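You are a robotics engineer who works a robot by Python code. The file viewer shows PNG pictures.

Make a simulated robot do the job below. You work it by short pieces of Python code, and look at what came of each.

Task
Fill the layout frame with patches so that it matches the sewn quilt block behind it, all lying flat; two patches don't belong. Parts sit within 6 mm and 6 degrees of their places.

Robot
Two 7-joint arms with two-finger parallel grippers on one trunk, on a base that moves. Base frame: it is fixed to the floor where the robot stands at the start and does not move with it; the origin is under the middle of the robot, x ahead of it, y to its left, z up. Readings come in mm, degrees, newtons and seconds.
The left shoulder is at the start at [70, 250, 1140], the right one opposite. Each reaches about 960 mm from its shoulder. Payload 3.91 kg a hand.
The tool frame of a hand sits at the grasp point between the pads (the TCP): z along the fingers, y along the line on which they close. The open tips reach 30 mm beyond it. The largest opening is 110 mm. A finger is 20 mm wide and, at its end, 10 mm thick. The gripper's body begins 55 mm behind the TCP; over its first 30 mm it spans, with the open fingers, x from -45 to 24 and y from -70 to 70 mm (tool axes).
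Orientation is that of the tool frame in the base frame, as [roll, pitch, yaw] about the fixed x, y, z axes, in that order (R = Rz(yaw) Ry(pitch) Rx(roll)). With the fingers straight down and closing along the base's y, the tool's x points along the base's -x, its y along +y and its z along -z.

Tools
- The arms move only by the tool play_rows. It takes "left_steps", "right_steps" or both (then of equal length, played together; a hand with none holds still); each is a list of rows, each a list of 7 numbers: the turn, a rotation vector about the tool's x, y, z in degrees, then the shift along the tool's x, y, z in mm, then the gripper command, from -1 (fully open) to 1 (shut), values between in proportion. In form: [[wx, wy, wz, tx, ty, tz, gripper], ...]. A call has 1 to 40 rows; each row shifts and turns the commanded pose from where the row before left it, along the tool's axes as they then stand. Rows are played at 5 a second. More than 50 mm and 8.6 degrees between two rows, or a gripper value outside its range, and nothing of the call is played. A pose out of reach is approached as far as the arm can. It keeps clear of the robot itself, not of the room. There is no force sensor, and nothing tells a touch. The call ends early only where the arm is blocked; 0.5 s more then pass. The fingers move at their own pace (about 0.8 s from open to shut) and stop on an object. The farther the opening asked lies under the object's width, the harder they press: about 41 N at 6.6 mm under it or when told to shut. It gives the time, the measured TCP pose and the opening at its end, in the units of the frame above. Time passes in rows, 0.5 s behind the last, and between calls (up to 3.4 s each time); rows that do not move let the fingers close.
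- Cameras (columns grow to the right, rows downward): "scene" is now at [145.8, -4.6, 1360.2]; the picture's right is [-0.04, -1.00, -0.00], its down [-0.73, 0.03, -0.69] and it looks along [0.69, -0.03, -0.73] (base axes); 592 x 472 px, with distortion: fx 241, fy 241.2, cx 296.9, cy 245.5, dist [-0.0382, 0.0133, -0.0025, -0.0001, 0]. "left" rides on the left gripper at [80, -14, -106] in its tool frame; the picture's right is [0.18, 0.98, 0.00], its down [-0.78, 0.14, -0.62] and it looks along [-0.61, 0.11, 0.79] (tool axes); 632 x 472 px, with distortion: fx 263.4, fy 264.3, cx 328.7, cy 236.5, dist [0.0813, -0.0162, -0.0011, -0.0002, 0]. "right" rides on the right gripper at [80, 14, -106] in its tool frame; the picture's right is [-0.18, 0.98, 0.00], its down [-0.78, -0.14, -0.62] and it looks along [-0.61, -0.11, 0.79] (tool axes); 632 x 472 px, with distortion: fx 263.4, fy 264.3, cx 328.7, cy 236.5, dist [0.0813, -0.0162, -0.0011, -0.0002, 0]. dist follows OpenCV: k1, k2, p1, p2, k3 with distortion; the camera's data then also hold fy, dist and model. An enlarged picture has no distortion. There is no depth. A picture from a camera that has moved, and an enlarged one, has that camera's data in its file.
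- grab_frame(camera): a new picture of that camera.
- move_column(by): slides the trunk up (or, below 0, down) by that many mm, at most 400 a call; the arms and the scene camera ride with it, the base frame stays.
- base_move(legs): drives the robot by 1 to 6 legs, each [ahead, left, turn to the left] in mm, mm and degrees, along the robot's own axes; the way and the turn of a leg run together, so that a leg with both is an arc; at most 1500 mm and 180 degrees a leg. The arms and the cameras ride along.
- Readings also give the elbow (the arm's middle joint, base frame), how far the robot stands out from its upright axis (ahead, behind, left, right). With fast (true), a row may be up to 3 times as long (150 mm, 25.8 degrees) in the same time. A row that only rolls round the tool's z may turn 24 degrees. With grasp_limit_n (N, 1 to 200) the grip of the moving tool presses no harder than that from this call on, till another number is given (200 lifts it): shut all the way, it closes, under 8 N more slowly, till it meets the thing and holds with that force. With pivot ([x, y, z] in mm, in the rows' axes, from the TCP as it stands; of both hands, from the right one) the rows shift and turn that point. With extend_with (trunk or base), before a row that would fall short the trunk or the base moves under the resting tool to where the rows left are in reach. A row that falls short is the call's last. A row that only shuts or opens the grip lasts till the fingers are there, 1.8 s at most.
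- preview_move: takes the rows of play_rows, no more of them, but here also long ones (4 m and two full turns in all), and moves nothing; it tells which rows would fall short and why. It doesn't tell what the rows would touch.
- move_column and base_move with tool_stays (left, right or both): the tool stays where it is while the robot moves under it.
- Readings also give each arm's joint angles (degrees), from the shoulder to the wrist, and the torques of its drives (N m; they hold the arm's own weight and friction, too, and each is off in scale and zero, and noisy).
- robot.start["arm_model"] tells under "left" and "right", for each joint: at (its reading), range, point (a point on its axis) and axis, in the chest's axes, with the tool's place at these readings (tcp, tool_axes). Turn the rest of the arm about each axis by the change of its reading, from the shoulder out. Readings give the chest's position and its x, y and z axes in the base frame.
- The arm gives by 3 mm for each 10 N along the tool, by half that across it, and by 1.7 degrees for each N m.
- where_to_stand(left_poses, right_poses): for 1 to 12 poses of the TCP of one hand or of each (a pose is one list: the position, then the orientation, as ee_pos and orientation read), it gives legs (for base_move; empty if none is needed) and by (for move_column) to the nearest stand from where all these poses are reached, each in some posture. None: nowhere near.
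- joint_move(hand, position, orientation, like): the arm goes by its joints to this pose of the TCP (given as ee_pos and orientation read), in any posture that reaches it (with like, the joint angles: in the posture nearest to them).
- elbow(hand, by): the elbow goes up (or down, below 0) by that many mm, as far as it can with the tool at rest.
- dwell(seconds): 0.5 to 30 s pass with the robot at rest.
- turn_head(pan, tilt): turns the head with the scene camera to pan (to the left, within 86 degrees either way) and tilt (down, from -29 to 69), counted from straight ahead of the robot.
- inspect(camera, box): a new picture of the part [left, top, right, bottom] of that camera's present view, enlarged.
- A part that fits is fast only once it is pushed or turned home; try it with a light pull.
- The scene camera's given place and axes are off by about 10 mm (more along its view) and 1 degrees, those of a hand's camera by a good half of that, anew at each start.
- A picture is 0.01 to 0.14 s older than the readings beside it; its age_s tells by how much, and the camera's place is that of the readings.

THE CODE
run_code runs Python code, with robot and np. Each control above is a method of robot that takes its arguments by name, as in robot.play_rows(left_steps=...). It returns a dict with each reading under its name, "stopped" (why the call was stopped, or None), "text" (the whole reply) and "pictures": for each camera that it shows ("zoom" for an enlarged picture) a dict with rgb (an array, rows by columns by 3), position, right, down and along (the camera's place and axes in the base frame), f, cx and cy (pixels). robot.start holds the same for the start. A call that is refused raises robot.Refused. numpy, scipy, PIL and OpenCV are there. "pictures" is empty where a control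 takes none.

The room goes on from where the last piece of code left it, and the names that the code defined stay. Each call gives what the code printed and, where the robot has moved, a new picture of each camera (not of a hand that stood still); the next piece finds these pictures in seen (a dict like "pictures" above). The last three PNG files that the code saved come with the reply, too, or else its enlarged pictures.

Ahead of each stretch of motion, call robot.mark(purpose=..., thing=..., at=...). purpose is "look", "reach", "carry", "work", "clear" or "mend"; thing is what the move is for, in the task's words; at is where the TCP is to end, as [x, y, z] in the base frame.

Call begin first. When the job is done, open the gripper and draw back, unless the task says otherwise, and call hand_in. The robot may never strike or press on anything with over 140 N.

Request:
begin()

```text
The code runs in /workdir/runs/start0.
time_s: 0.0
left_ee_pos: [641.4, 153.4, 1162.5]
left_orientation: [179.8, 0.0, -180.0]
left_grip_width: 110.3
left_joint angles: [98.2, 27.5, -69.7, 80.7, -86.4, 114.7, -124.7]
left_joint torques: [26.15, -3.72, 10.92, 0.91, -0.15, -0.1, 0.26]
left_elbow: [427.0, 420.7, 1198.0]
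right_ee_pos: [482.6, -362.0, 1109.3]
right_orientation: [-179.9, 0.0, -180.0]
right_grip_width: 110.2
right_joint angles: [87.2, 65.5, -60.1, 114.1, -79.4, 115.2, -129.4]
right_joint torques: [15.41, 0.51, 7.77, -1.53, 0.11, 0.05, 0.09]
right_elbow: [250.0, -607.9, 1141.4]
trunk travel left (down, up): [-575.0, 365.0]
robot x, y, heading: [-0.1, -0.1, 0.0]
stands out: [697.0, 290.0, 502.0, 690.0]
chest position: [5.6, -0.6, 1139.6]
chest axes: [[1.0, 0.0, -0.0039], [0.0, 1.0, 0.0009], [0.0039, -0.0009, 1.0]]
head pan, tilt: [-2.2, 46.5]
at 0 s; pictures: scene, right, left
```

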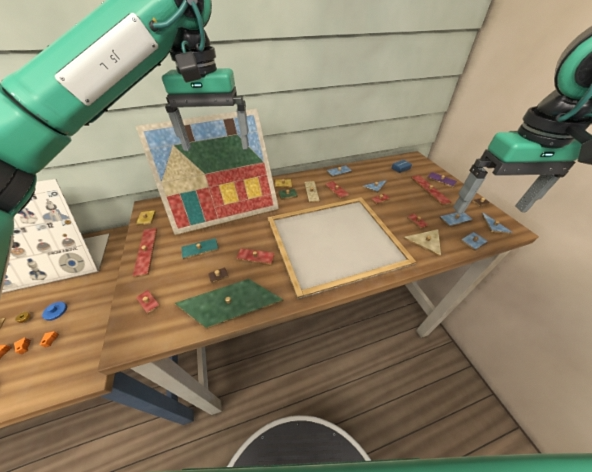

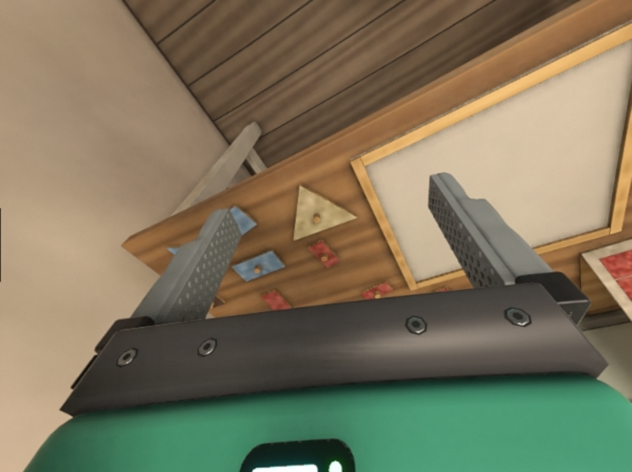

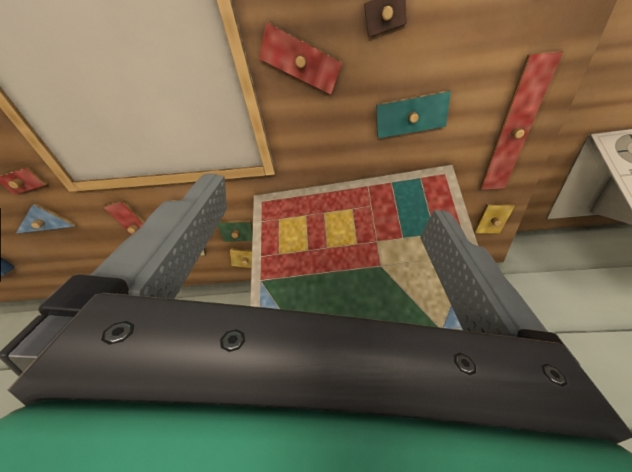

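```python
import numpy as np, cv2, json
from PIL import Image
s=robot.start
for k,v in s.items():
    if k not in('pictures','text'): print(k,v)
for k,p in s['pictures'].items():
    print(k,{a:(b if a!='rgb' else b.shape) for a,b in p.items()})
Z=[]
for i,b in enumerate([[130,100,290,240],[120,190,300,340],[260,150,410,270],[390,150,540,270]]):
    r=robot.inspect(camera='scene',box=b)
    p=r['pictures']['zoom']; Z.append(p)
    print({a:(b if a!='rgb' else b.shape) for a,b in p.items()})
    Image.fromarray(p['rgb']).save(f'z{i}.png')
```

```text
stopped None
time_s 0.0
left_ee_pos [641.4, 153.4, 1162.5]
left_orientation [179.8, 0.0, -180.0]
left_grip_width 110.3
left_joint angles [98.2, 27.5, -69.7, 80.7, -86.4, 114.7, -124.7]
left_joint torques [26.15, -3.72, 10.92, 0.91, -0.15, -0.1, 0.26]
left_elbow [427.0, 420.7, 1198.0]
right_ee_pos [482.6, -362.0, 1109.3]
right_orientation [-179.9, 0.0, -180.0]
right_grip_width 110.2
right_joint angles [87.2, 65.5, -60.1, 114.1, -79.4, 115.2, -129.4]
right_joint torques [15.41, 0.51, 7.77, -1.53, 0.11, 0.05, 0.09]
right_elbow [250.0, -607.9, 1141.4]
trunk travel left (down, up) [-575.0, 365.0]
robot x, y, heading [-0.1, -0.1, 0.0]
stands out [697.0, 290.0, 502.0, 690.0]
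chest position [5.6, -0.6, 1139.6]
chest axes [[1.0, 0.0, -0.0039], [0.0, 1.0, 0.0009], [0.0039, -0.0009, 1.0]]
head pan, tilt [-2.2, 46.5]
arm_model {'left': {'at': [98.17, 27.55, -69.74, 80.73, -86.42, 114.7, -124.74], 'range': [[-66.0, 170.0], [-23.0, 147.0], [-147.0, 147.0], [2.0, 144.0], [-164.0, 164.0], [-115.0, 115.0], [-172.0, 172.0]], 'point': [[65.5, 175.4, 0.4], [65.5, 251.0, 0.4], [170.8, 306.5, 15.9], [423.9, 419.4, 60.1], [501.0, 342.9, 111.4], [630.5, 155.1, 217.5], [630.9, 155.1, 162.6]], 'axis': [[0.0, -1.0, 0.0009], [-0.1461, 0.0009, 0.9893], [-0.8771, -0.4626, -0.1291], [0.2954, -0.3077, -0.9044], [-0.5149, 0.7461, -0.4221], [0.8216, 0.57, 0.0053], [-0.007, 0.0007, 1.0]], 'slides': [False, False, False, False, False, False, False], 'tcp': [631.9, 155.0, 27.6], 'tool_axes': [[-1.0, -0.0001, -0.007], [-0.0001, 1.0, -0.0007], [0.007, -0.0007, -1.0]]}, 'right': {'at': [87.17, 65.5, -60.12, 114.06, -79.43, 115.19, -129.42], 'range': [[-66.0, 170.0], [-23.0, 147.0], [-147.0, 147.0], [2.0, 144.0], [-164.0, 164.0], [-115.0, 115.0], [-172.0, 172.0]], 'point': [[65.5, -173.4, 0.7], [65.5, -249.0, 0.8], [115.2, -358.2, -1.4], [247.4, -605.8, 2.8], [329.3, -536.6, 57.0], [473.1, -360.6, 164.9], [473.5, -360.6, 109.9]], 'axis': [[0.0, -1.0, 0.0009], [-0.0454, -0.0009, -0.999], [0.4143, -0.91, -0.0181], [-0.4134, -0.2058, 0.887], [0.5715, 0.6997, 0.4287], [-0.7727, 0.6348, -0.0061], [0.0069, -0.0011, -1.0]], 'slides': [False, False, False, False, False, False, False], 'tcp': [474.4, -360.8, -25.1], 'tool_axes': [[-1.0, -0.0002, -0.0069], [-0.0002, 1.0, -0.0011], [0.0069, -0.0011, -1.0]]}}
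scene {'position': array([ 145.8,   -4.6, 1360.2]), 'right': array([-3.790e-02, -9.993e-01, -7.000e-04]), 'down': array([-0.727,  0.028, -0.686]), 'along': array([ 0.6855, -0.0254, -0.7276]), 'f': 241.0, 'cx': 296.9, 'cy': 245.5, 'fy': 241.2, 'dist': array([-0.0382,  0.0133, -0.0025, -0.0001,  0.    ]), 'model': 'radial', 'age_s': 0.024, 'rgb': (472, 592, 3)}
right {'position': array([ 403.6, -347.7, 1215.9]), 'right': array([1.777e-01, 9.841e-01, 5.000e-04]), 'down': array([ 0.7751, -0.1404,  0.616 ]), 'along': array([ 0.6062, -0.1091, -0.7878]), 'f': 263.4, 'cx': 328.7, 'cy': 236.5, 'fy': 264.3, 'dist': array([ 0.0813, -0.0162, -0.0011, -0.0002,  0.    ]), 'model': 'radial', 'age_s': 0.041, 'rgb': (472, 632, 3)}
left {'position': array([ 561.1,  138.6, 1269.1]), 'right': array([-0.1768,  0.9843,  0.0012]), 'down': array([0.7769, 0.1389, 0.6142]), 'along': array([ 0.6043,  0.1094, -0.7892]), 'f': 263.4, 'cx': 328.7, 'cy': 236.5, 'fy': 264.3, 'dist': array([ 0.0813, -0.0162, -0.0011, -0.0002,  0.    ]), 'model': 'radial', 'age_s': 0.015, 'rgb': (472, 632, 3)}
{'position': array([ 145.8,   -4.6, 1360.2]), 'right': array([-3.790e-02, -9.993e-01, -7.000e-04]), 'down': array([-0.727,  0.028, -0.686]), 'along': array([ 0.6855, -0.0254, -0.7276]), 'f': 804.8, 'cx': 591.7, 'cy': 493.6, 'age_s': 0.024, 'rgb': (476, 592, 3)}
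{'position': array([ 145.8,   -4.6, 1360.2]), 'right': array([-3.790e-02, -9.993e-01, -7.000e-04]), 'down': array([-0.727,  0.028, -0.686]), 'along': array([ 0.6855, -0.0254, -0.7276]), 'f': 749.6, 'cx': 572.4, 'cy': 174.3, 'age_s': 0.024, 'rgb': (476, 592, 3)}
{'position': array([ 145.8,   -4.6, 1360.2]), 'right': array([-3.790e-02, -9.993e-01, -7.000e-04]), 'down': array([-0.727,  0.028, -0.686]), 'along': array([ 0.6855, -0.0254, -0.7276]), 'f': 942.4, 'cx': 144.9, 'cy': 377.5, 'age_s': 0.024, 'rgb': (476, 592, 3)}
{'position': array([ 145.8,   -4.6, 1360.2]), 'right': array([-3.790e-02, -9.993e-01, -7.000e-04]), 'down': array([-0.727,  0.028, -0.686]), 'along': array([ 0.6855, -0.0254, -0.7276]), 'f': 914.2, 'cx': -355.4, 'cy': 373.2, 'age_s': 0.024, 'rgb': (476, 592, 3)}
at 0 s; pictures: z1.png, z2.png, z3.png
```

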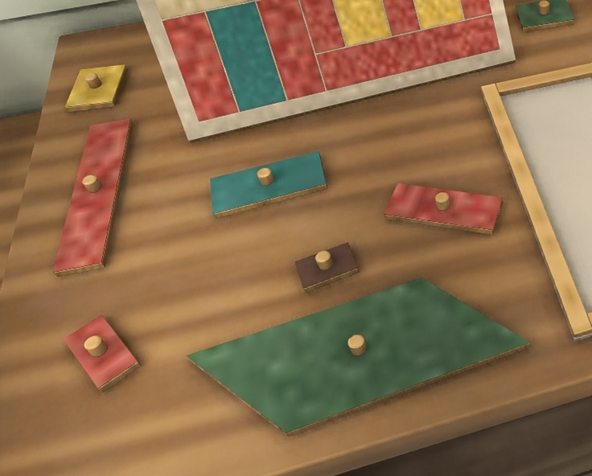

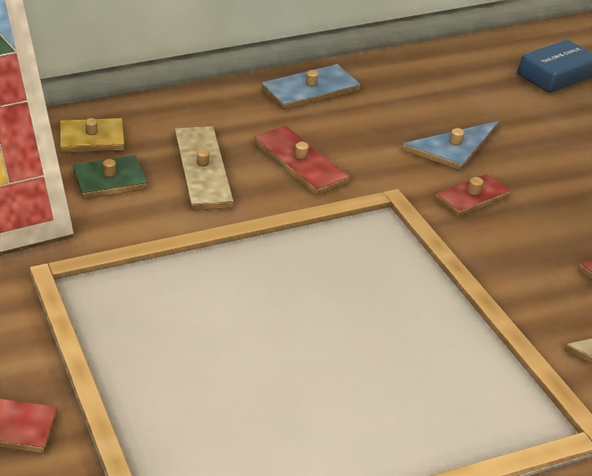

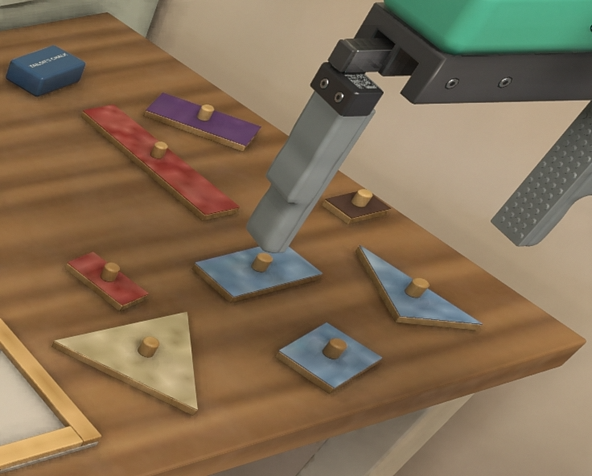

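View /workdir/runs/start0/z0.png

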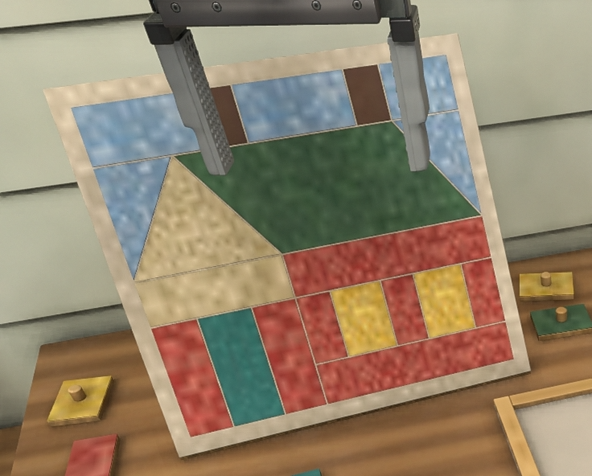

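```python
import pickle
from scipy.spatial.transform import Rotation as Rot
from scipy.optimize import least_squares
def camR(p):
    R=np.array([p['right'],p['down'],p['along']],float)
    u,_,vt=np.linalg.svd(R); return u@vt
def proj(p,P):
    P=np.asarray(P,float); c=(P-p['position'])@camR(p).T
    x=c[...,0]/c[...,2]; y=c[...,1]/c[...,2]
    if 'dist' in p:
        k1,k2,p1,p2,k3=p['dist']; r2=x*x+y*y; k=1+k1*r2+k2*r2*r2+k3*r2**3
        x,y=x*k+2*p1*x*y+p2*(r2+2*x*x), y*k+p1*(r2+2*y*y)+2*p2*x*y
    return np.stack([p['f']*x+p['cx'],p.get('fy',p['f'])*y+p['cy']],-1)
def ray(p,uv):
    uv=np.asarray(uv,float); sh=uv.shape[:-1]
    K=np.array([[p['f'],0,p['cx']],[0,p.get('fy',p['f']),p['cy']],[0,0,1]])
    n=cv2.undistortPointsIter(uv.reshape(-1,1,2),K,np.array(p.get('dist',np.zeros(5)),float),None,None,(3,50,1e-9)).reshape(-1,2)
    d=np.c_[n,np.ones(len(n))]@camR(p)
    return (d/np.linalg.norm(d,axis=1,keepdims=True)).reshape(sh+(3,))
def onz(p,uv,z):
    d=ray(p,uv); t=(z-p['position'][2])/d[...,2]
    return p['position']+d*t[...,None]
def tri(obs):
    A=np.zeros((3,3));b=np.zeros(3)
    for p,uv in obs:
        d=ray(p,uv);M=np.eye(3)-np.outer(d,d);A+=M;b+=M@p['position']
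    X=np.linalg.solve(A,b)
    return X,[np.linalg.norm(np.cross(X-p['position'],ray(p,uv))) for p,uv in obs]
def mosaic(cam,box,step=(100,80),sc=5):
    # undistorted virtual camera, sc times the native focal length
    tiles=[]
    nx=int(np.ceil((box[2]-box[0])/(step[0]-12))); ny=int(np.ceil((box[3]-box[1])/(step[1]-12)))
    for x in np.linspace(box[0],box[2]-step[0],nx):
        for y in np.linspace(box[1],box[3]-step[1],ny):
            tiles.append(robot.inspect(camera=cam,box=[int(x),int(y),int(x)+step[0],int(y)+step[1]])['pictures']['zoom'])
    f=(241. if cam=='scene' else 263.4)*sc
    lo=np.min([[(0-t['cx'])/t['f'],(0-t['cy'])/t['f']] for t in tiles],0)
    hi=np.max([[(t['rgb'].shape[1]-t['cx'])/t['f'],(t['rgb'].shape[0]-t['cy'])/t['f']] for t in tiles],0)
    W,H=np.ceil((hi-lo)*f).astype(int); cx,cy=-lo*f
    acc=np.zeros((H,W,3),np.float32); w=np.zeros((H,W),np.float32)
    for t in tiles:
        k=f/t['f']; M=np.array([[k,0,cx-k*t['cx']],[0,k,cy-k*t['cy']]])
        h_,w_=t['rgb'].shape[:2]
        ww=np.minimum.outer(np.minimum(np.arange(h_),h_-1-np.arange(h_)),np.minimum(np.arange(w_),w_-1-np.arange(w_))).astype(np.float32)
        ww=cv2.warpAffine(ww,M,(W,H))
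        acc+=cv2.warpAffine(t['rgb'].astype(np.float32),M,(W,H),flags=cv2.INTER_CUBIC,borderMode=cv2.BORDER_REPLICATE)*ww[...,None]; w+=ww
    t=tiles[0]
    return dict(rgb=np.clip(acc/np.maximum(w,1e-6)[...,None],0,255).astype(np.uint8),position=t['position'],right=t['right'],down=t['down'],along=t['along'],f=f,cx=cx,cy=cy)
S0=mosaic('scene',[100,100,550,380])
L0=mosaic('left',[0,0,600,330],step=(126,94),sc=4)
R0=mosaic('right',[110,10,632,320],step=(126,94),sc=4)
for n,m in(('S0',S0),('L0',L0),('R0',R0)):
    print(n,m['rgb'].shape); Image.fromarray(m['rgb']).save(n+'.png')
```

```text
S0 (1446, 2319, 3)
L0 (1278, 2256, 3)
R0 (1200, 1998, 3)
at 0 s; pictures: R0.png
```

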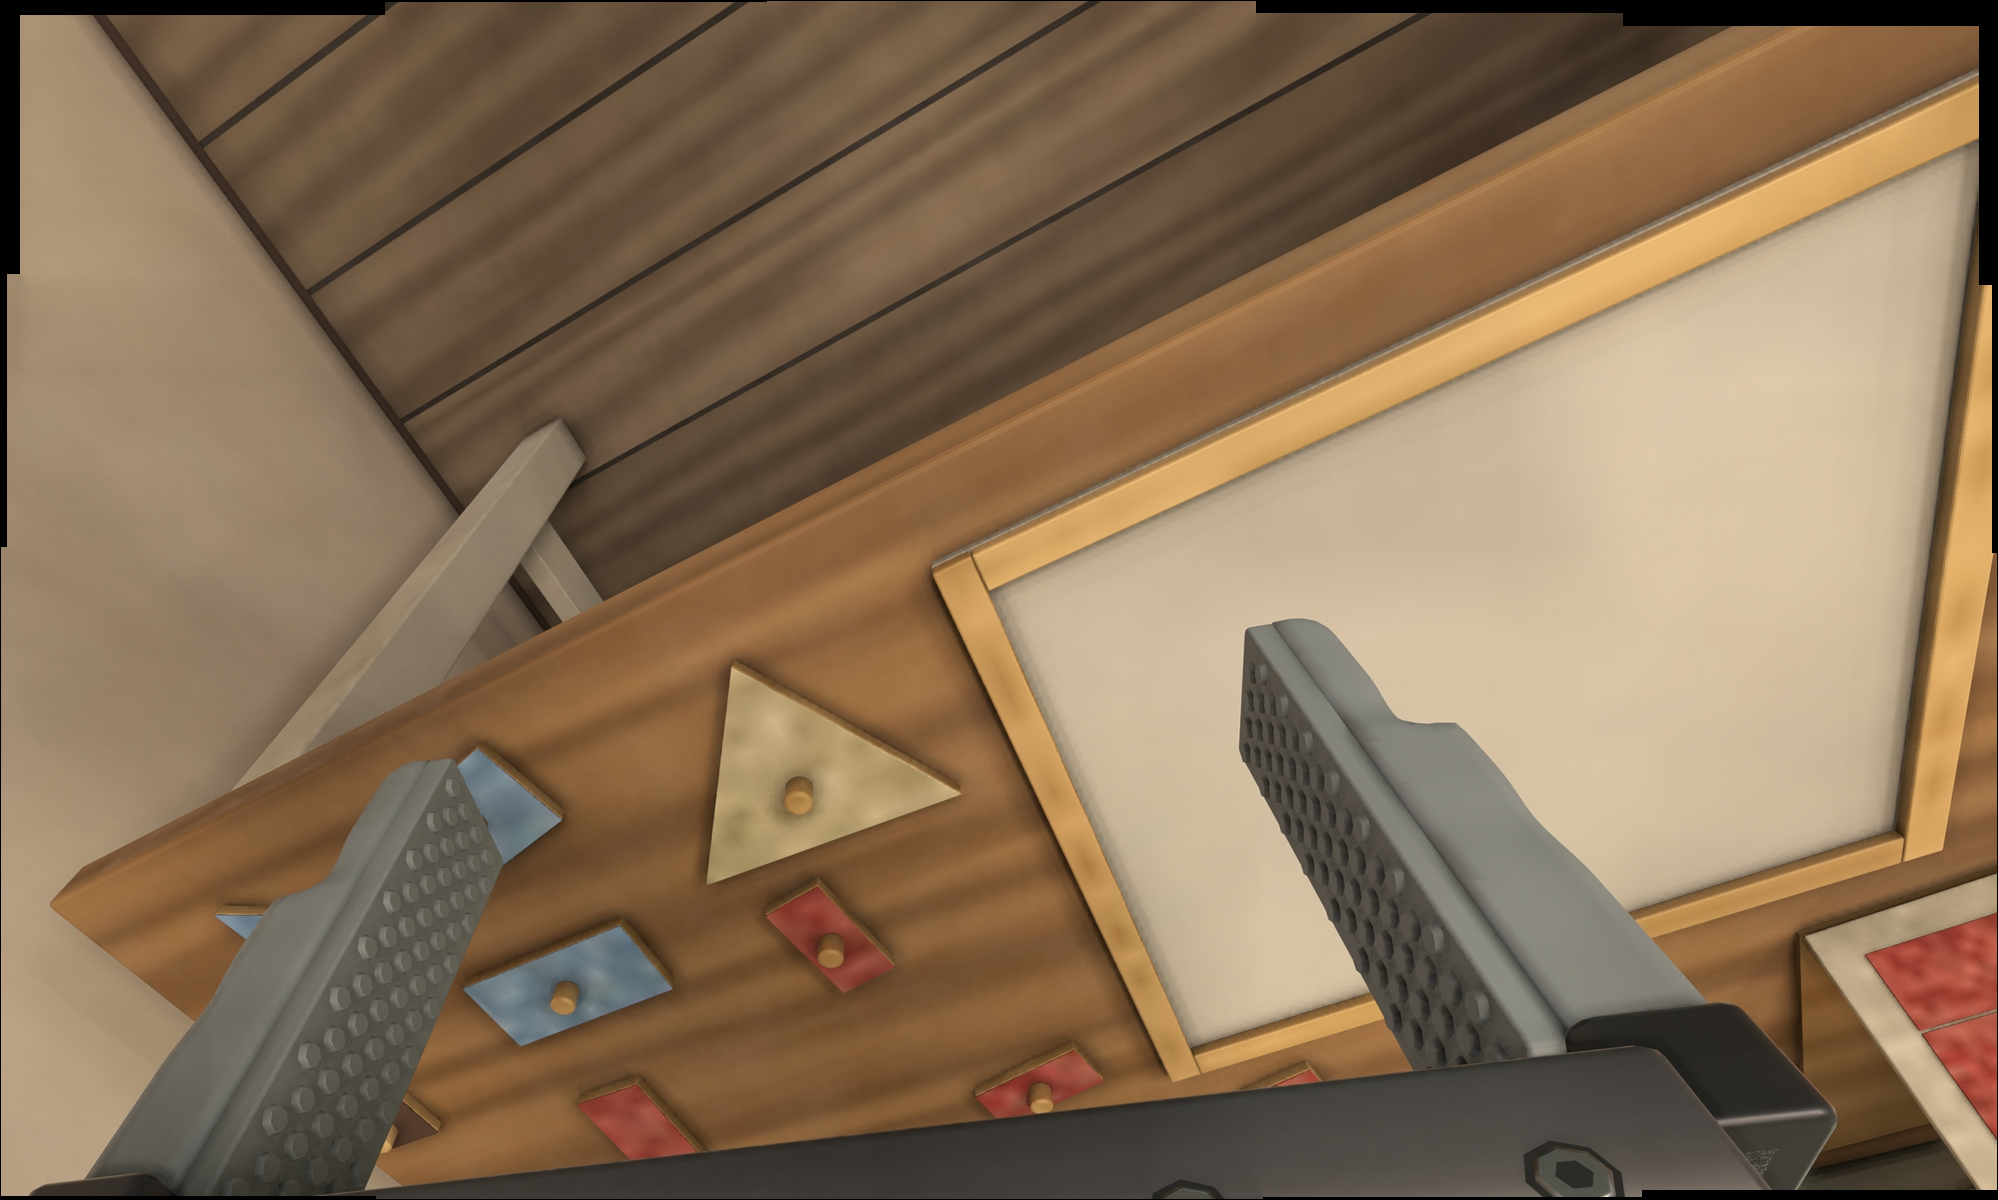

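View /workdir/runs/start0/S0.png

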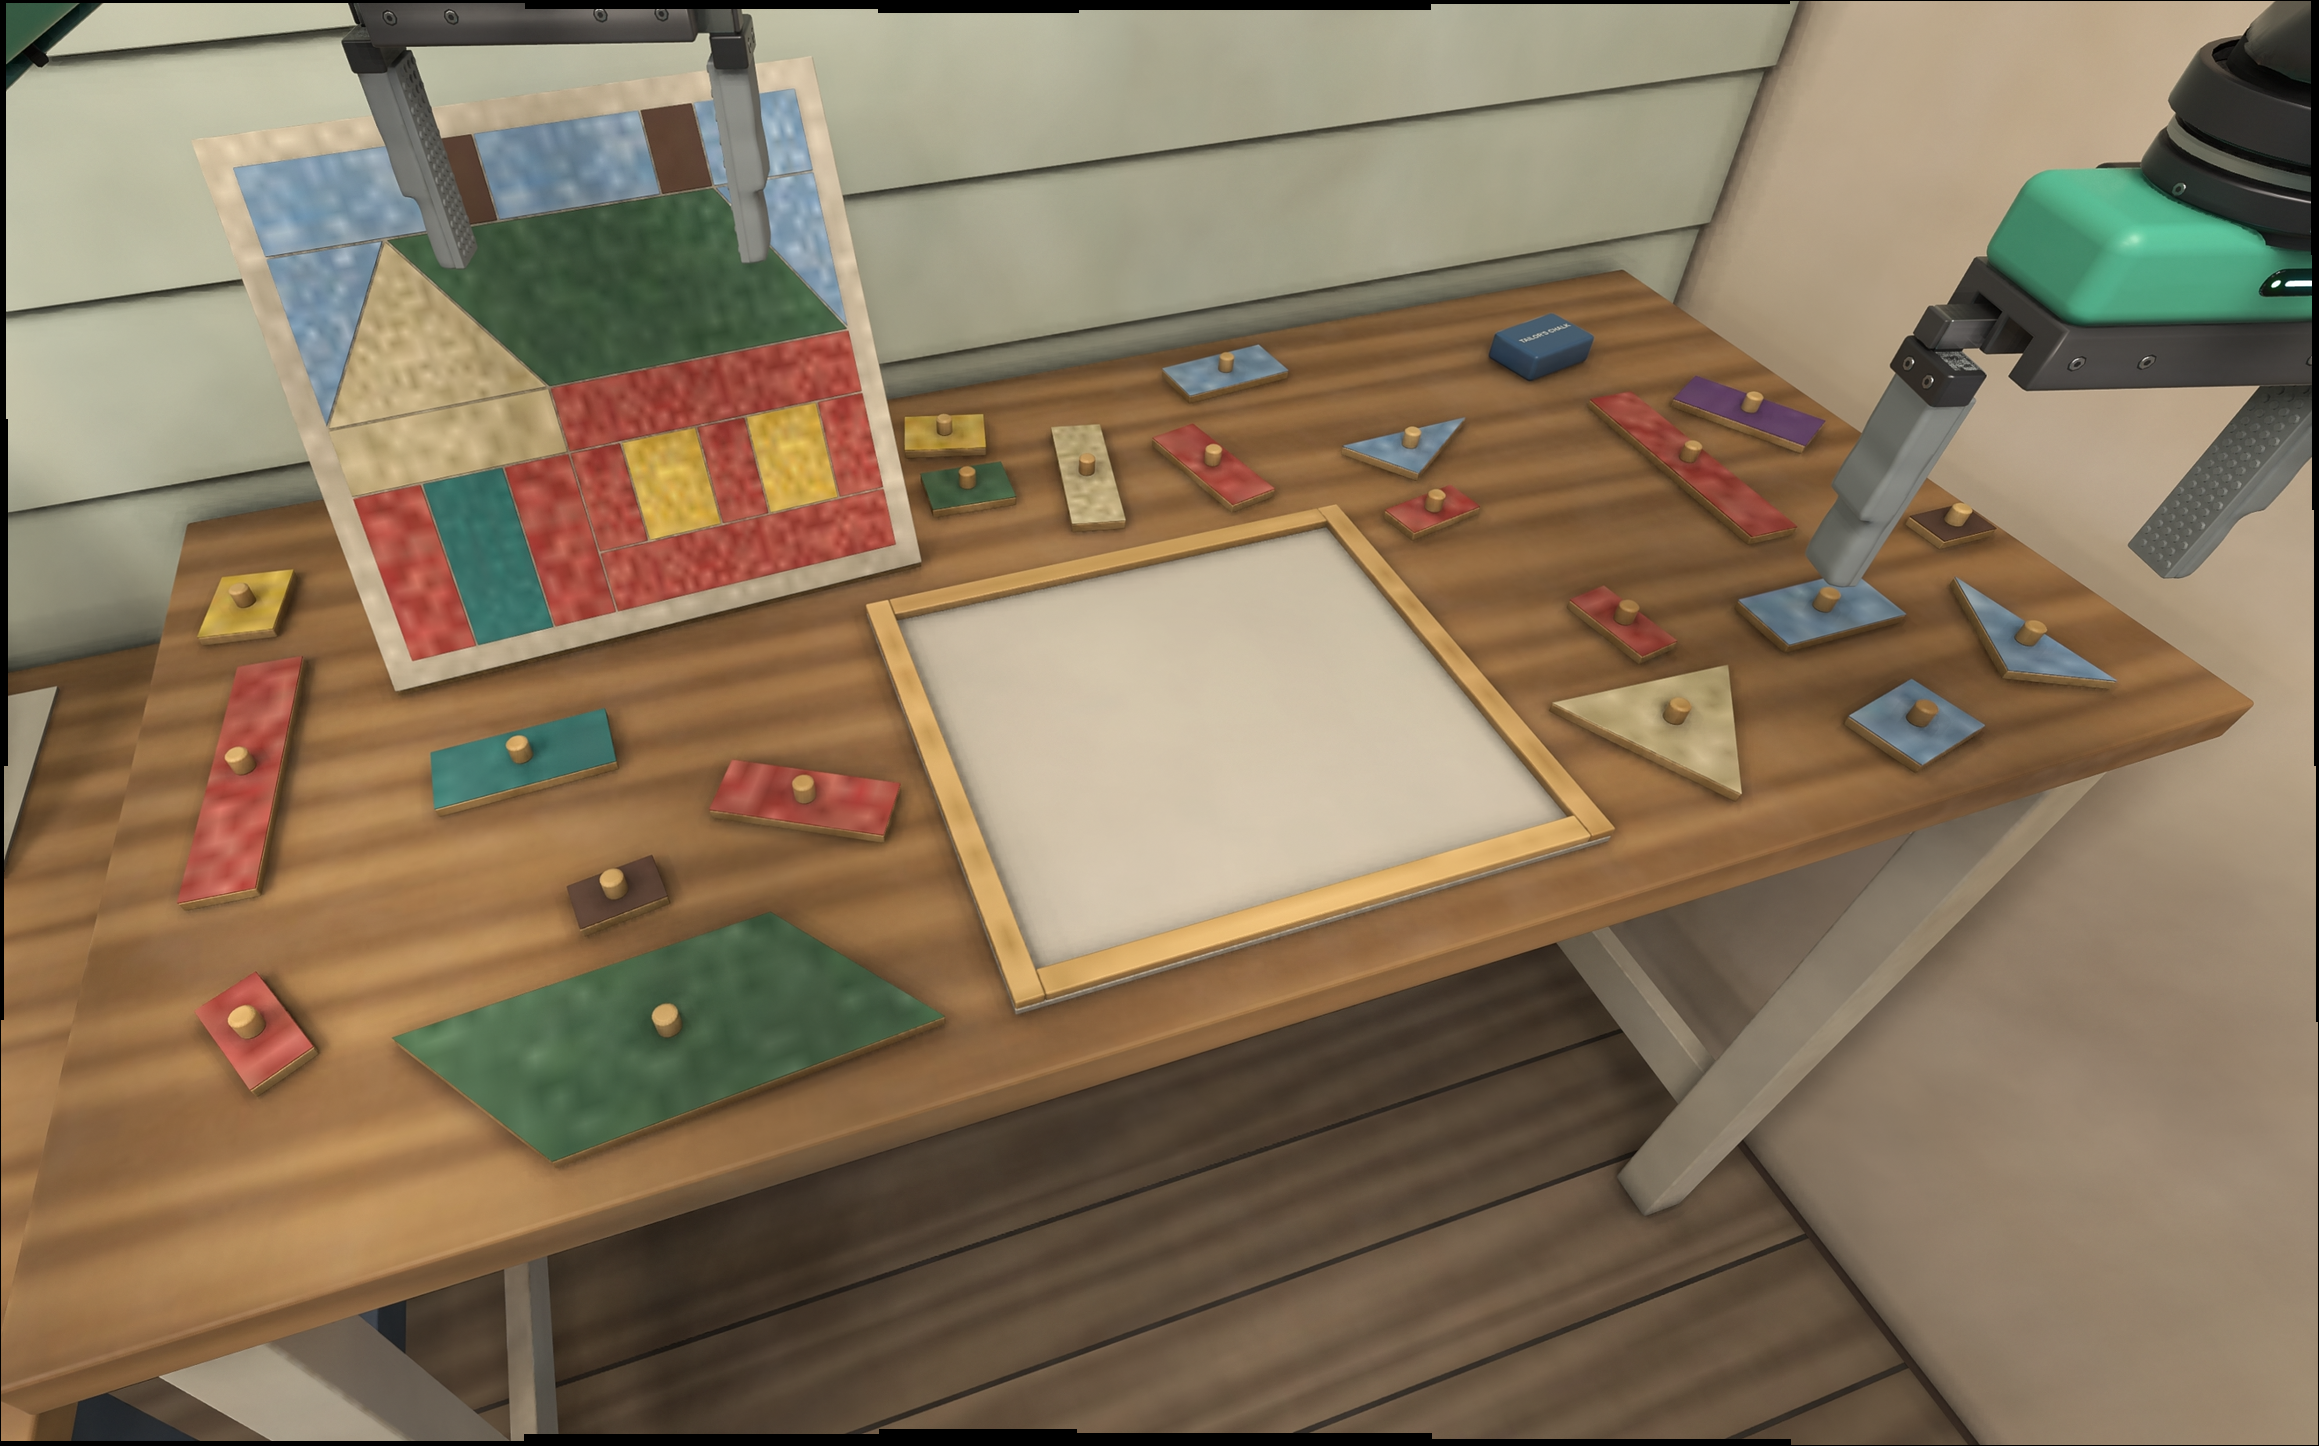

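View /workdir/runs/start0/L0.png

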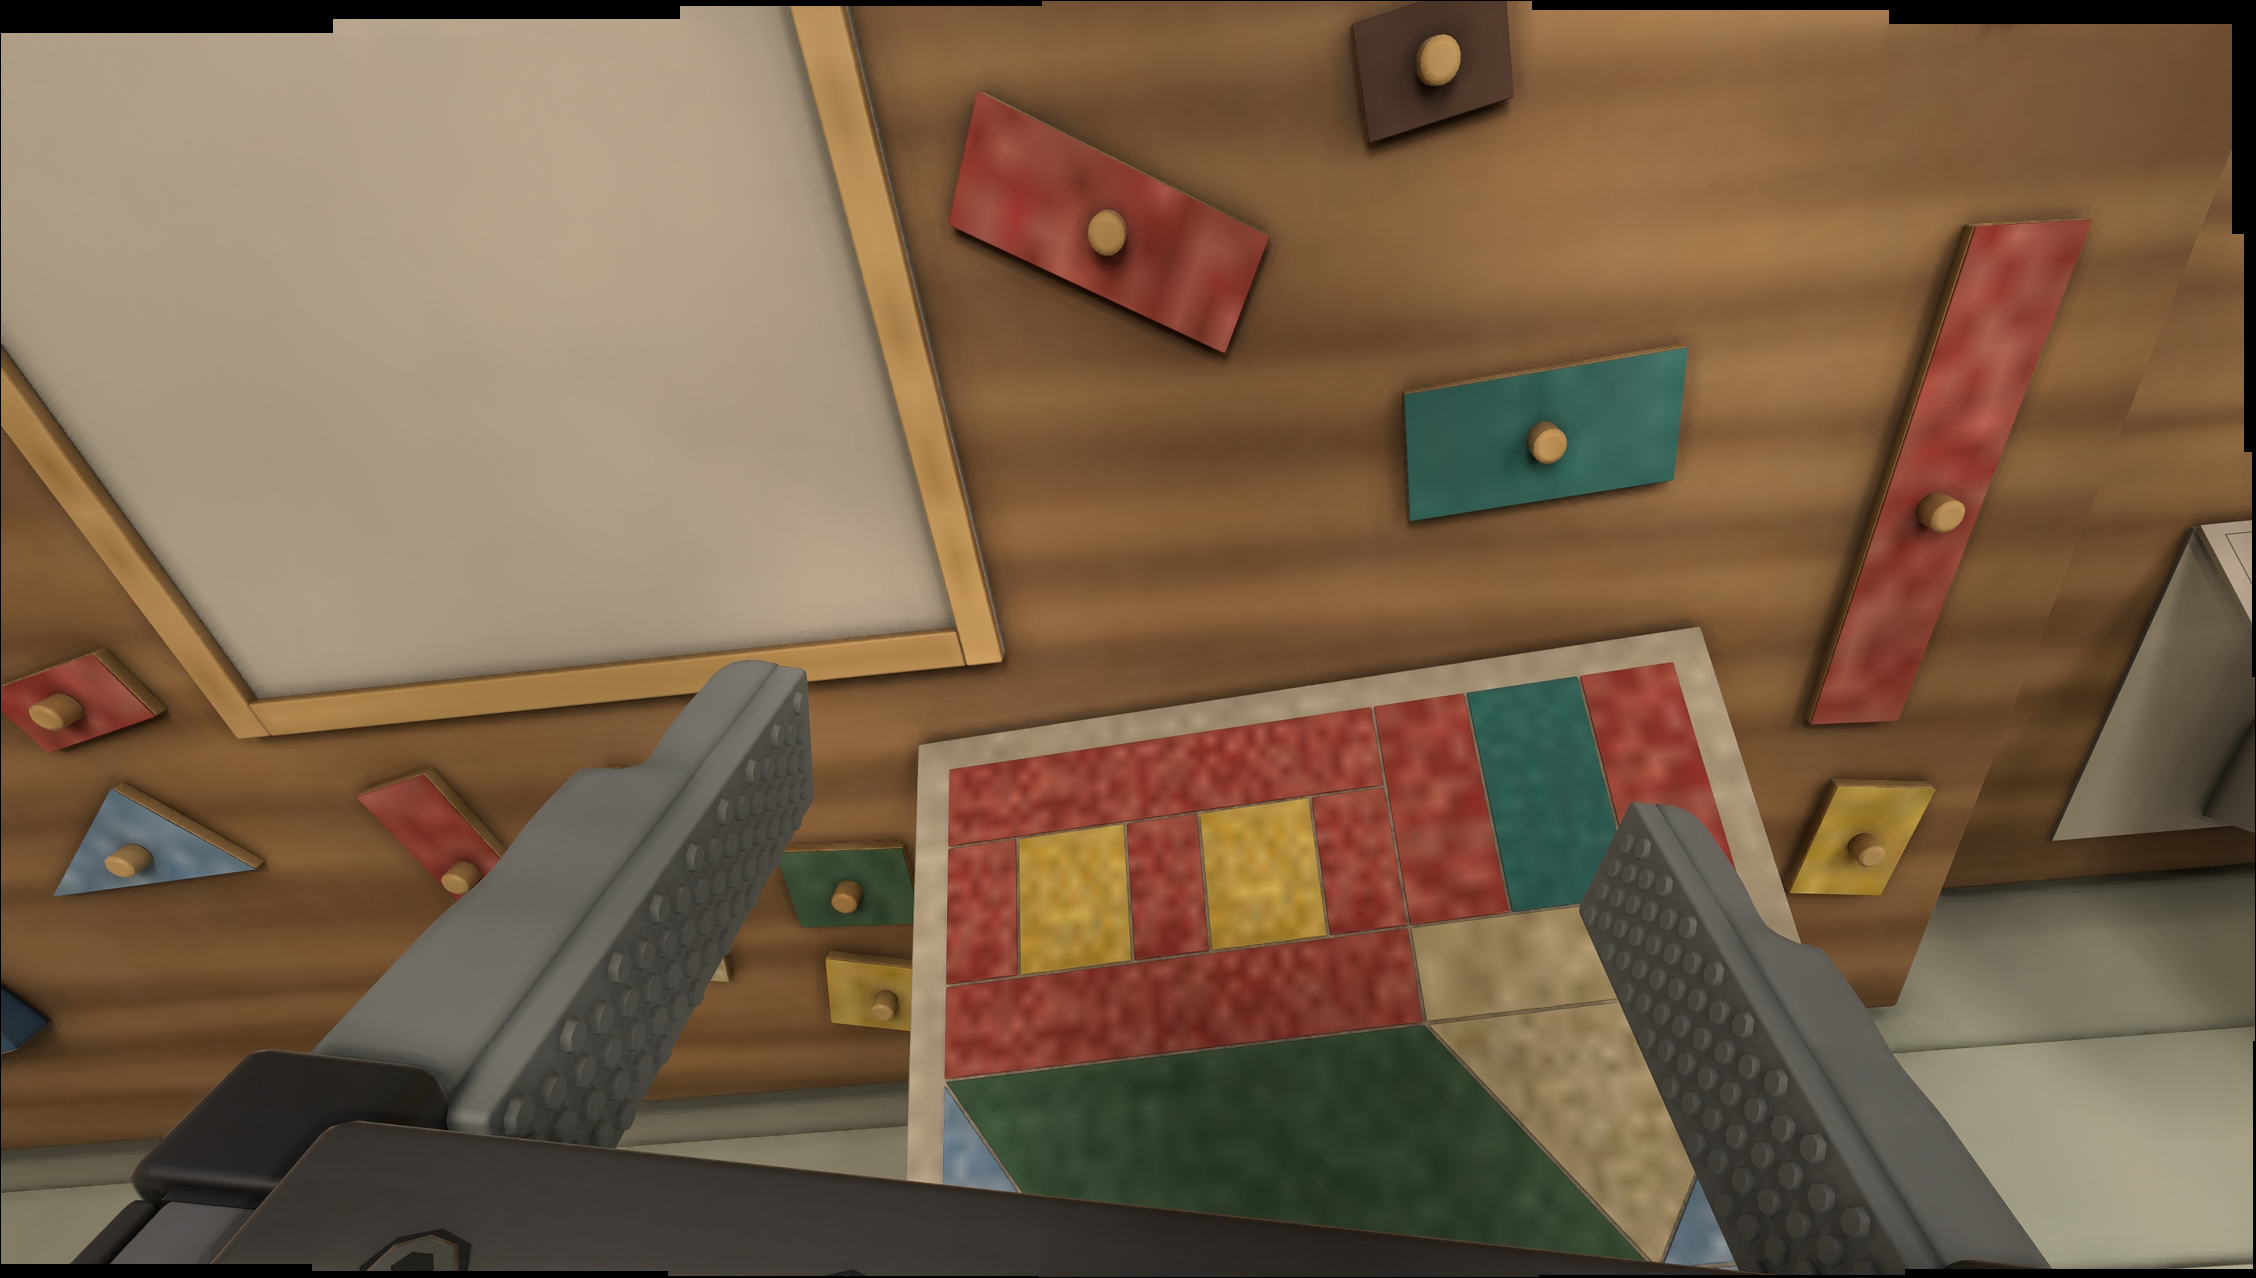

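```python
C={ # name: (level, S, L, R)
'fFL':('f',(866,604),(1002,661),(1943,849)),'fFR':('f',(1337,505),(238,738),(1173,1080)),'fNR':('f',(1613,829),None,(933,571)),
'iFL':('f',(894,614),(957,631),None),'iNR':('f',(1577,816),None,(990,591)),
't1':('p',(435,809),(1686,348),None),'t2':('p',(616,763),(1405,394),None),'t3':('p',(605,709),(1410,520),None),'t4':('p',(431,753),(1673,480),None),
'm1':('p',(732,759),(1225,352),None),'m2':('p',(900,782),(950,225),None),'m3':('p',(884,835),(980,93),None),'m4':('p',(710,810),(1268,237),None),
'l1':('p',(237,666),(1898,720),None),'l2':('p',(302,657),(1811,724),None),'l3':('p',(257,889),(1974,227),None),'l4':('p',(179,902),(2091,220),None),
'y1':('p',(228,575),(1880,895),None),'y2':('p',(293,570),(1790,892),None),'y3':('p',(275,630),(1837,786),None),'y4':('p',(199,638),(1935,789),None),
'g1':('p',(1551,706),None,(961,793)),'g2':('p',(1728,665),None,(707,884)),'g3':('p',(1741,793),None,(732,667)),
'b1':('p',(1738,601),None,(672,988)),'b2':('p',(1904,612),None,(465,990)),'b3':('p',(1789,643),None,(621,926)),
'r1':('p',(1568,599),None,(893,963)),'r2':('p',(1604,586),None,(843,992)),'r3':('p',(1675,640),None,(767,914)),'r4':('p',(1639,654),None,(817,885)),
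'bt1':('p',(1344,447),(258,868),None),'bt2':('p',(1465,418),(53,896),None),'bt3':('p',(1417,472),(110,792),None),
'qBL':(None,(395,690),(1700,627),None),'qBR':(None,(921,562),(919,745),(1805,937)),'qbl':(None,(412,660),(1673,662),None),'qbr':(None,(896,544),(950,769),(1865,955)),
'qm':(None,(549,387),(1427,1023),None),'qr':(None,(848,329),(946,1080),None),'qn':(None,(570,453),(1410,927),None)}
cams0=[S0,L0,R0]
for k,v in C.items():
    X,e=tri([(c,u) for c,u in zip(cams0,v[1:]) if u]); print(k,X.round(1),np.round(e,1))
def adj(p,d):
    R=camR(p)@Rot.from_rotvec(np.radians(d[3:6])).as_matrix().T
    q=dict(p); q['position']=p['position']+d[:3]; q['right'],q['down'],q['along']=R; return q
names=list(C)
X0=np.array([tri([(c,u) for c,u in zip(cams0,C[k][1:]) if u])[0] for k in names])
def res(x):
    cs=[adj(c,x[6*i:6*i+6]) for i,c in enumerate(cams0)]; zp,zf=x[18:20]; X=x[20:].reshape(-1,3)
    r=[x[0:3]/7,x[3:6]/.7,x[6:9]/3.5,x[9:12]/.4,x[12:15]/3.5,x[15:18]/.4]
    for k,P in zip(names,X):
        for c,u in zip(cs,C[k][1:]):
            if u: r.append((proj(c,P)-u)/1.0)
        if C[k][0]: r.append([(P[2]-(zp if C[k][0]=='p' else zf))/.05])
    return np.concatenate(r)
sol=least_squares(res,np.r_[np.zeros(18),850,855,X0.ravel()])
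print(sol.x[:18].reshape(3,6).round(2),sol.x[18:20],np.sqrt(np.mean(sol.fun**2)))
XP=dict(zip(names,sol.x[20:].reshape(-1,3)))
for k in names: print(k,XP[k].round(1))
S0a,L0a,R0a=[adj(c,sol.x[6*i:6*i+6]) for i,c in enumerate(cams0)]
zp,zf=sol.x[18:20]
```

```text
fFL [768.2  77.5 842.5] [7.6 5.6 3.6]
fFR [ 864.3 -258.8  844. ] [7.9 5.2 5.5]
fNR [ 552.2 -345.1  852.9] [2.9 2.9]
iFL [769.6  56.1 827.9] [4.3 4.3]
iNR [ 560.5 -326.4  856.5] [4.1 4.1]
t1 [606.6 317.5 832.5] [6.6 6.6]
t2 [641.5 221.1 827.7] [6.1 6.1]
t3 [686.9 236.3 828.9] [6.3 6.3]
t4 [651.5 333.1 832.4] [6.9 6.9]
m1 [639.4 150.7 829.5] [5.7 5.7]
m2 [617.2  48.8 828.5] [5. 5.]
m3 [578.2  57.2 827.6] [5.3 5.3]
m4 [600.8 159.  828.6] [5.8 5.8]
l1 [729.  475.6 839.1] [7. 7.]
l2 [739.5 440.3 835.5] [7.2 7.2]
l3 [553.3 398.  833.3] [7.1 7.1]
l4 [544.3 434.3 836.4] [7.2 7.2]
y1 [816.1 514.6 845.8] [8.5 8.5]
y2 [828.1 477.3 838.1] [7.2 7.2]
y3 [767.  468.1 836.3] [7.8 7.8]
y4 [758.8 512.8 838.6] [7.7 7.7]
g1 [ 649.4 -345.7  851.4] [3.1 3.1]
g2 [ 670.2 -458.6  861.3] [3. 3.]
g3 [ 575.  -425.1  853.9] [3.7 3.7]
b1 [ 725.3 -489.2  864.4] [2.5 2.5]
b2 [ 701.6 -578.8  872.8] [3.1 3.1]
b3 [ 682.8 -500.2  866.3] [2.8 2.8]
r1 [ 736.9 -386.5  857.4] [0.6 0.6]
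r2 [ 746.4 -412.2  860.9] [1.6 1.6]
r3 [ 693.6 -436.9  860.2] [1.8 1.8]
r4 [ 685.1 -412.5  856.4] [1.2 1.2]
bt1 [ 968.7 -299.4  821.5] [2. 2.]
bt2 [1002.1 -406.6  826. ] [0.7 0.7]
bt3 [ 924.8 -345.7  827.7] [0.6 0.6]
qBL [706.1 370.6 834.2] [6.8 6.8]
qBR [819.1  41.7 837.3] [7.5 5.3 3.7]
qbl [718.2 358.6 848.3] [6.9 6.9]
qbr [820.3  58.4 852.1] [7.8 5.6 3.6]
qm [836.5 266.7 966.3] [6.7 6.7]
qr [917.9  81.2 955.9] [3.3 3.3]
qn [818.2 259.6 929.8] [6.9 6.9]
[[ 2.    4.33  5.77  0.37  0.41  0.45]
 [ 1.63 -1.18 -3.18  0.13  0.38  0.15]
 [-2.13  0.1   1.74 -0.25 -0.15  0.03]] [835.1989376 840.2998701] 0.7026657569011451
fFL [768.5  83.  840.3]
fFR [ 867.1 -254.1  840.3]
fNR [ 560.3 -344.6  840.3]
iFL [758.4  63.6 840.3]
iNR [ 571.1 -325.6  840.3]
t1 [603.2 322.2 835.2]
t2 [636.4 225.  835.2]
t3 [681.1 240.4 835.2]
t4 [647.6 337.8 835.2]
m1 [634.9 155.9 835.2]
m2 [613.2  55.4 835.2]
m3 [575.   63.8 835.2]
m4 [596.9 163.9 835.2]
l1 [728.1 485.4 835.2]
l2 [736.6 447.1 835.2]
l3 [550.2 403.3 835.2]
l4 [541.4 441.8 835.2]
y1 [821.  531.5 835.2]
y2 [826.9 486.4 835.2]
y3 [764.5 475.9 835.2]
y4 [757.9 523.  835.2]
g1 [ 664.  -345.7  835.2]
g2 [ 694.6 -468.7  835.2]
g3 [ 587.9 -429.7  835.2]
b1 [ 757.  -503.4  835.2]
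b2 [ 740.6 -607.6  835.2]
b3 [ 712.9 -516.5  835.2]
r1 [ 760.8 -390.1  835.2]
r2 [ 775.2 -418.7  835.2]
r3 [ 718.1 -444.9  835.2]
r4 [ 705.2 -417.4  835.2]
bt1 [ 948.3 -276.9  835.2]
bt2 [ 985.1 -384.5  835.2]
bt3 [ 912.4 -328.2  835.2]
qBL [702.3 376.  835.6]
qBR [819.6  47.2 835.2]
qbl [714.2 363.8 849.9]
qbr [820.8  64.1 850. ]
qm [824.1 268.3 974. ]
qr [887.9  88.3 974. ]
qn [807.  262.  937.6]
at 0 s; pictures: none, as the robot has not moved
```

```python
def plane_img(p,O,ex,ey,W,H,s):
    # pixel (c,r) -> O + c/s*ex + r/s*ey
    c,r=np.meshgrid(np.arange(int(W*s)),np.arange(int(H*s)))
    P=np.asarray(O,float)+c[...,None]/s*np.asarray(ex)+r[...,None]/s*np.asarray(ey)
    uv=proj(p,P).astype(np.float32)
    behind=((P-p['position'])@camR(p)[2])<=0
    uv[behind]=-1000
    return cv2.remap(p['rgb'],uv[...,0],uv[...,1],cv2.INTER_CUBIC)
d=XP['fFR']-XP['fFL']; U=d/np.linalg.norm(d); V=np.cross([0,0,1],U); print(U,V,np.degrees(np.arctan2(V[1],V[0])))
O=XP['fFL'].copy(); O[2]=zp; O=O-520*U+220*V
im=plane_img(S0a,O,U,-V,1330,620,1.6); Image.fromarray(im).save('top.png'); Otop=O
# block
e1=XP['qBR']-XP['qBL']; e1/=np.linalg.norm(e1)
e2=XP['qr']-XP['qbr']; e2-=e1*(e2@e1); e2/=np.linalg.norm(e2); print(e1,e2)
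Ob=XP['qbl']-30*e1+320*e2
imb=plane_img(S0a,Ob,e1,-e2,380,350,4); Image.fromarray(imb).save('block.png')
```

```text
[ 2.80875663e-01 -9.59744165e-01 -4.51036735e-06] [ 0.95974416  0.28087566 -0.        ] 16.312473973876244
[ 0.33590988 -0.94189336 -0.00120066] [0.47017283 0.16657413 0.8667125 ]
at 0 s; pictures: block.png
```

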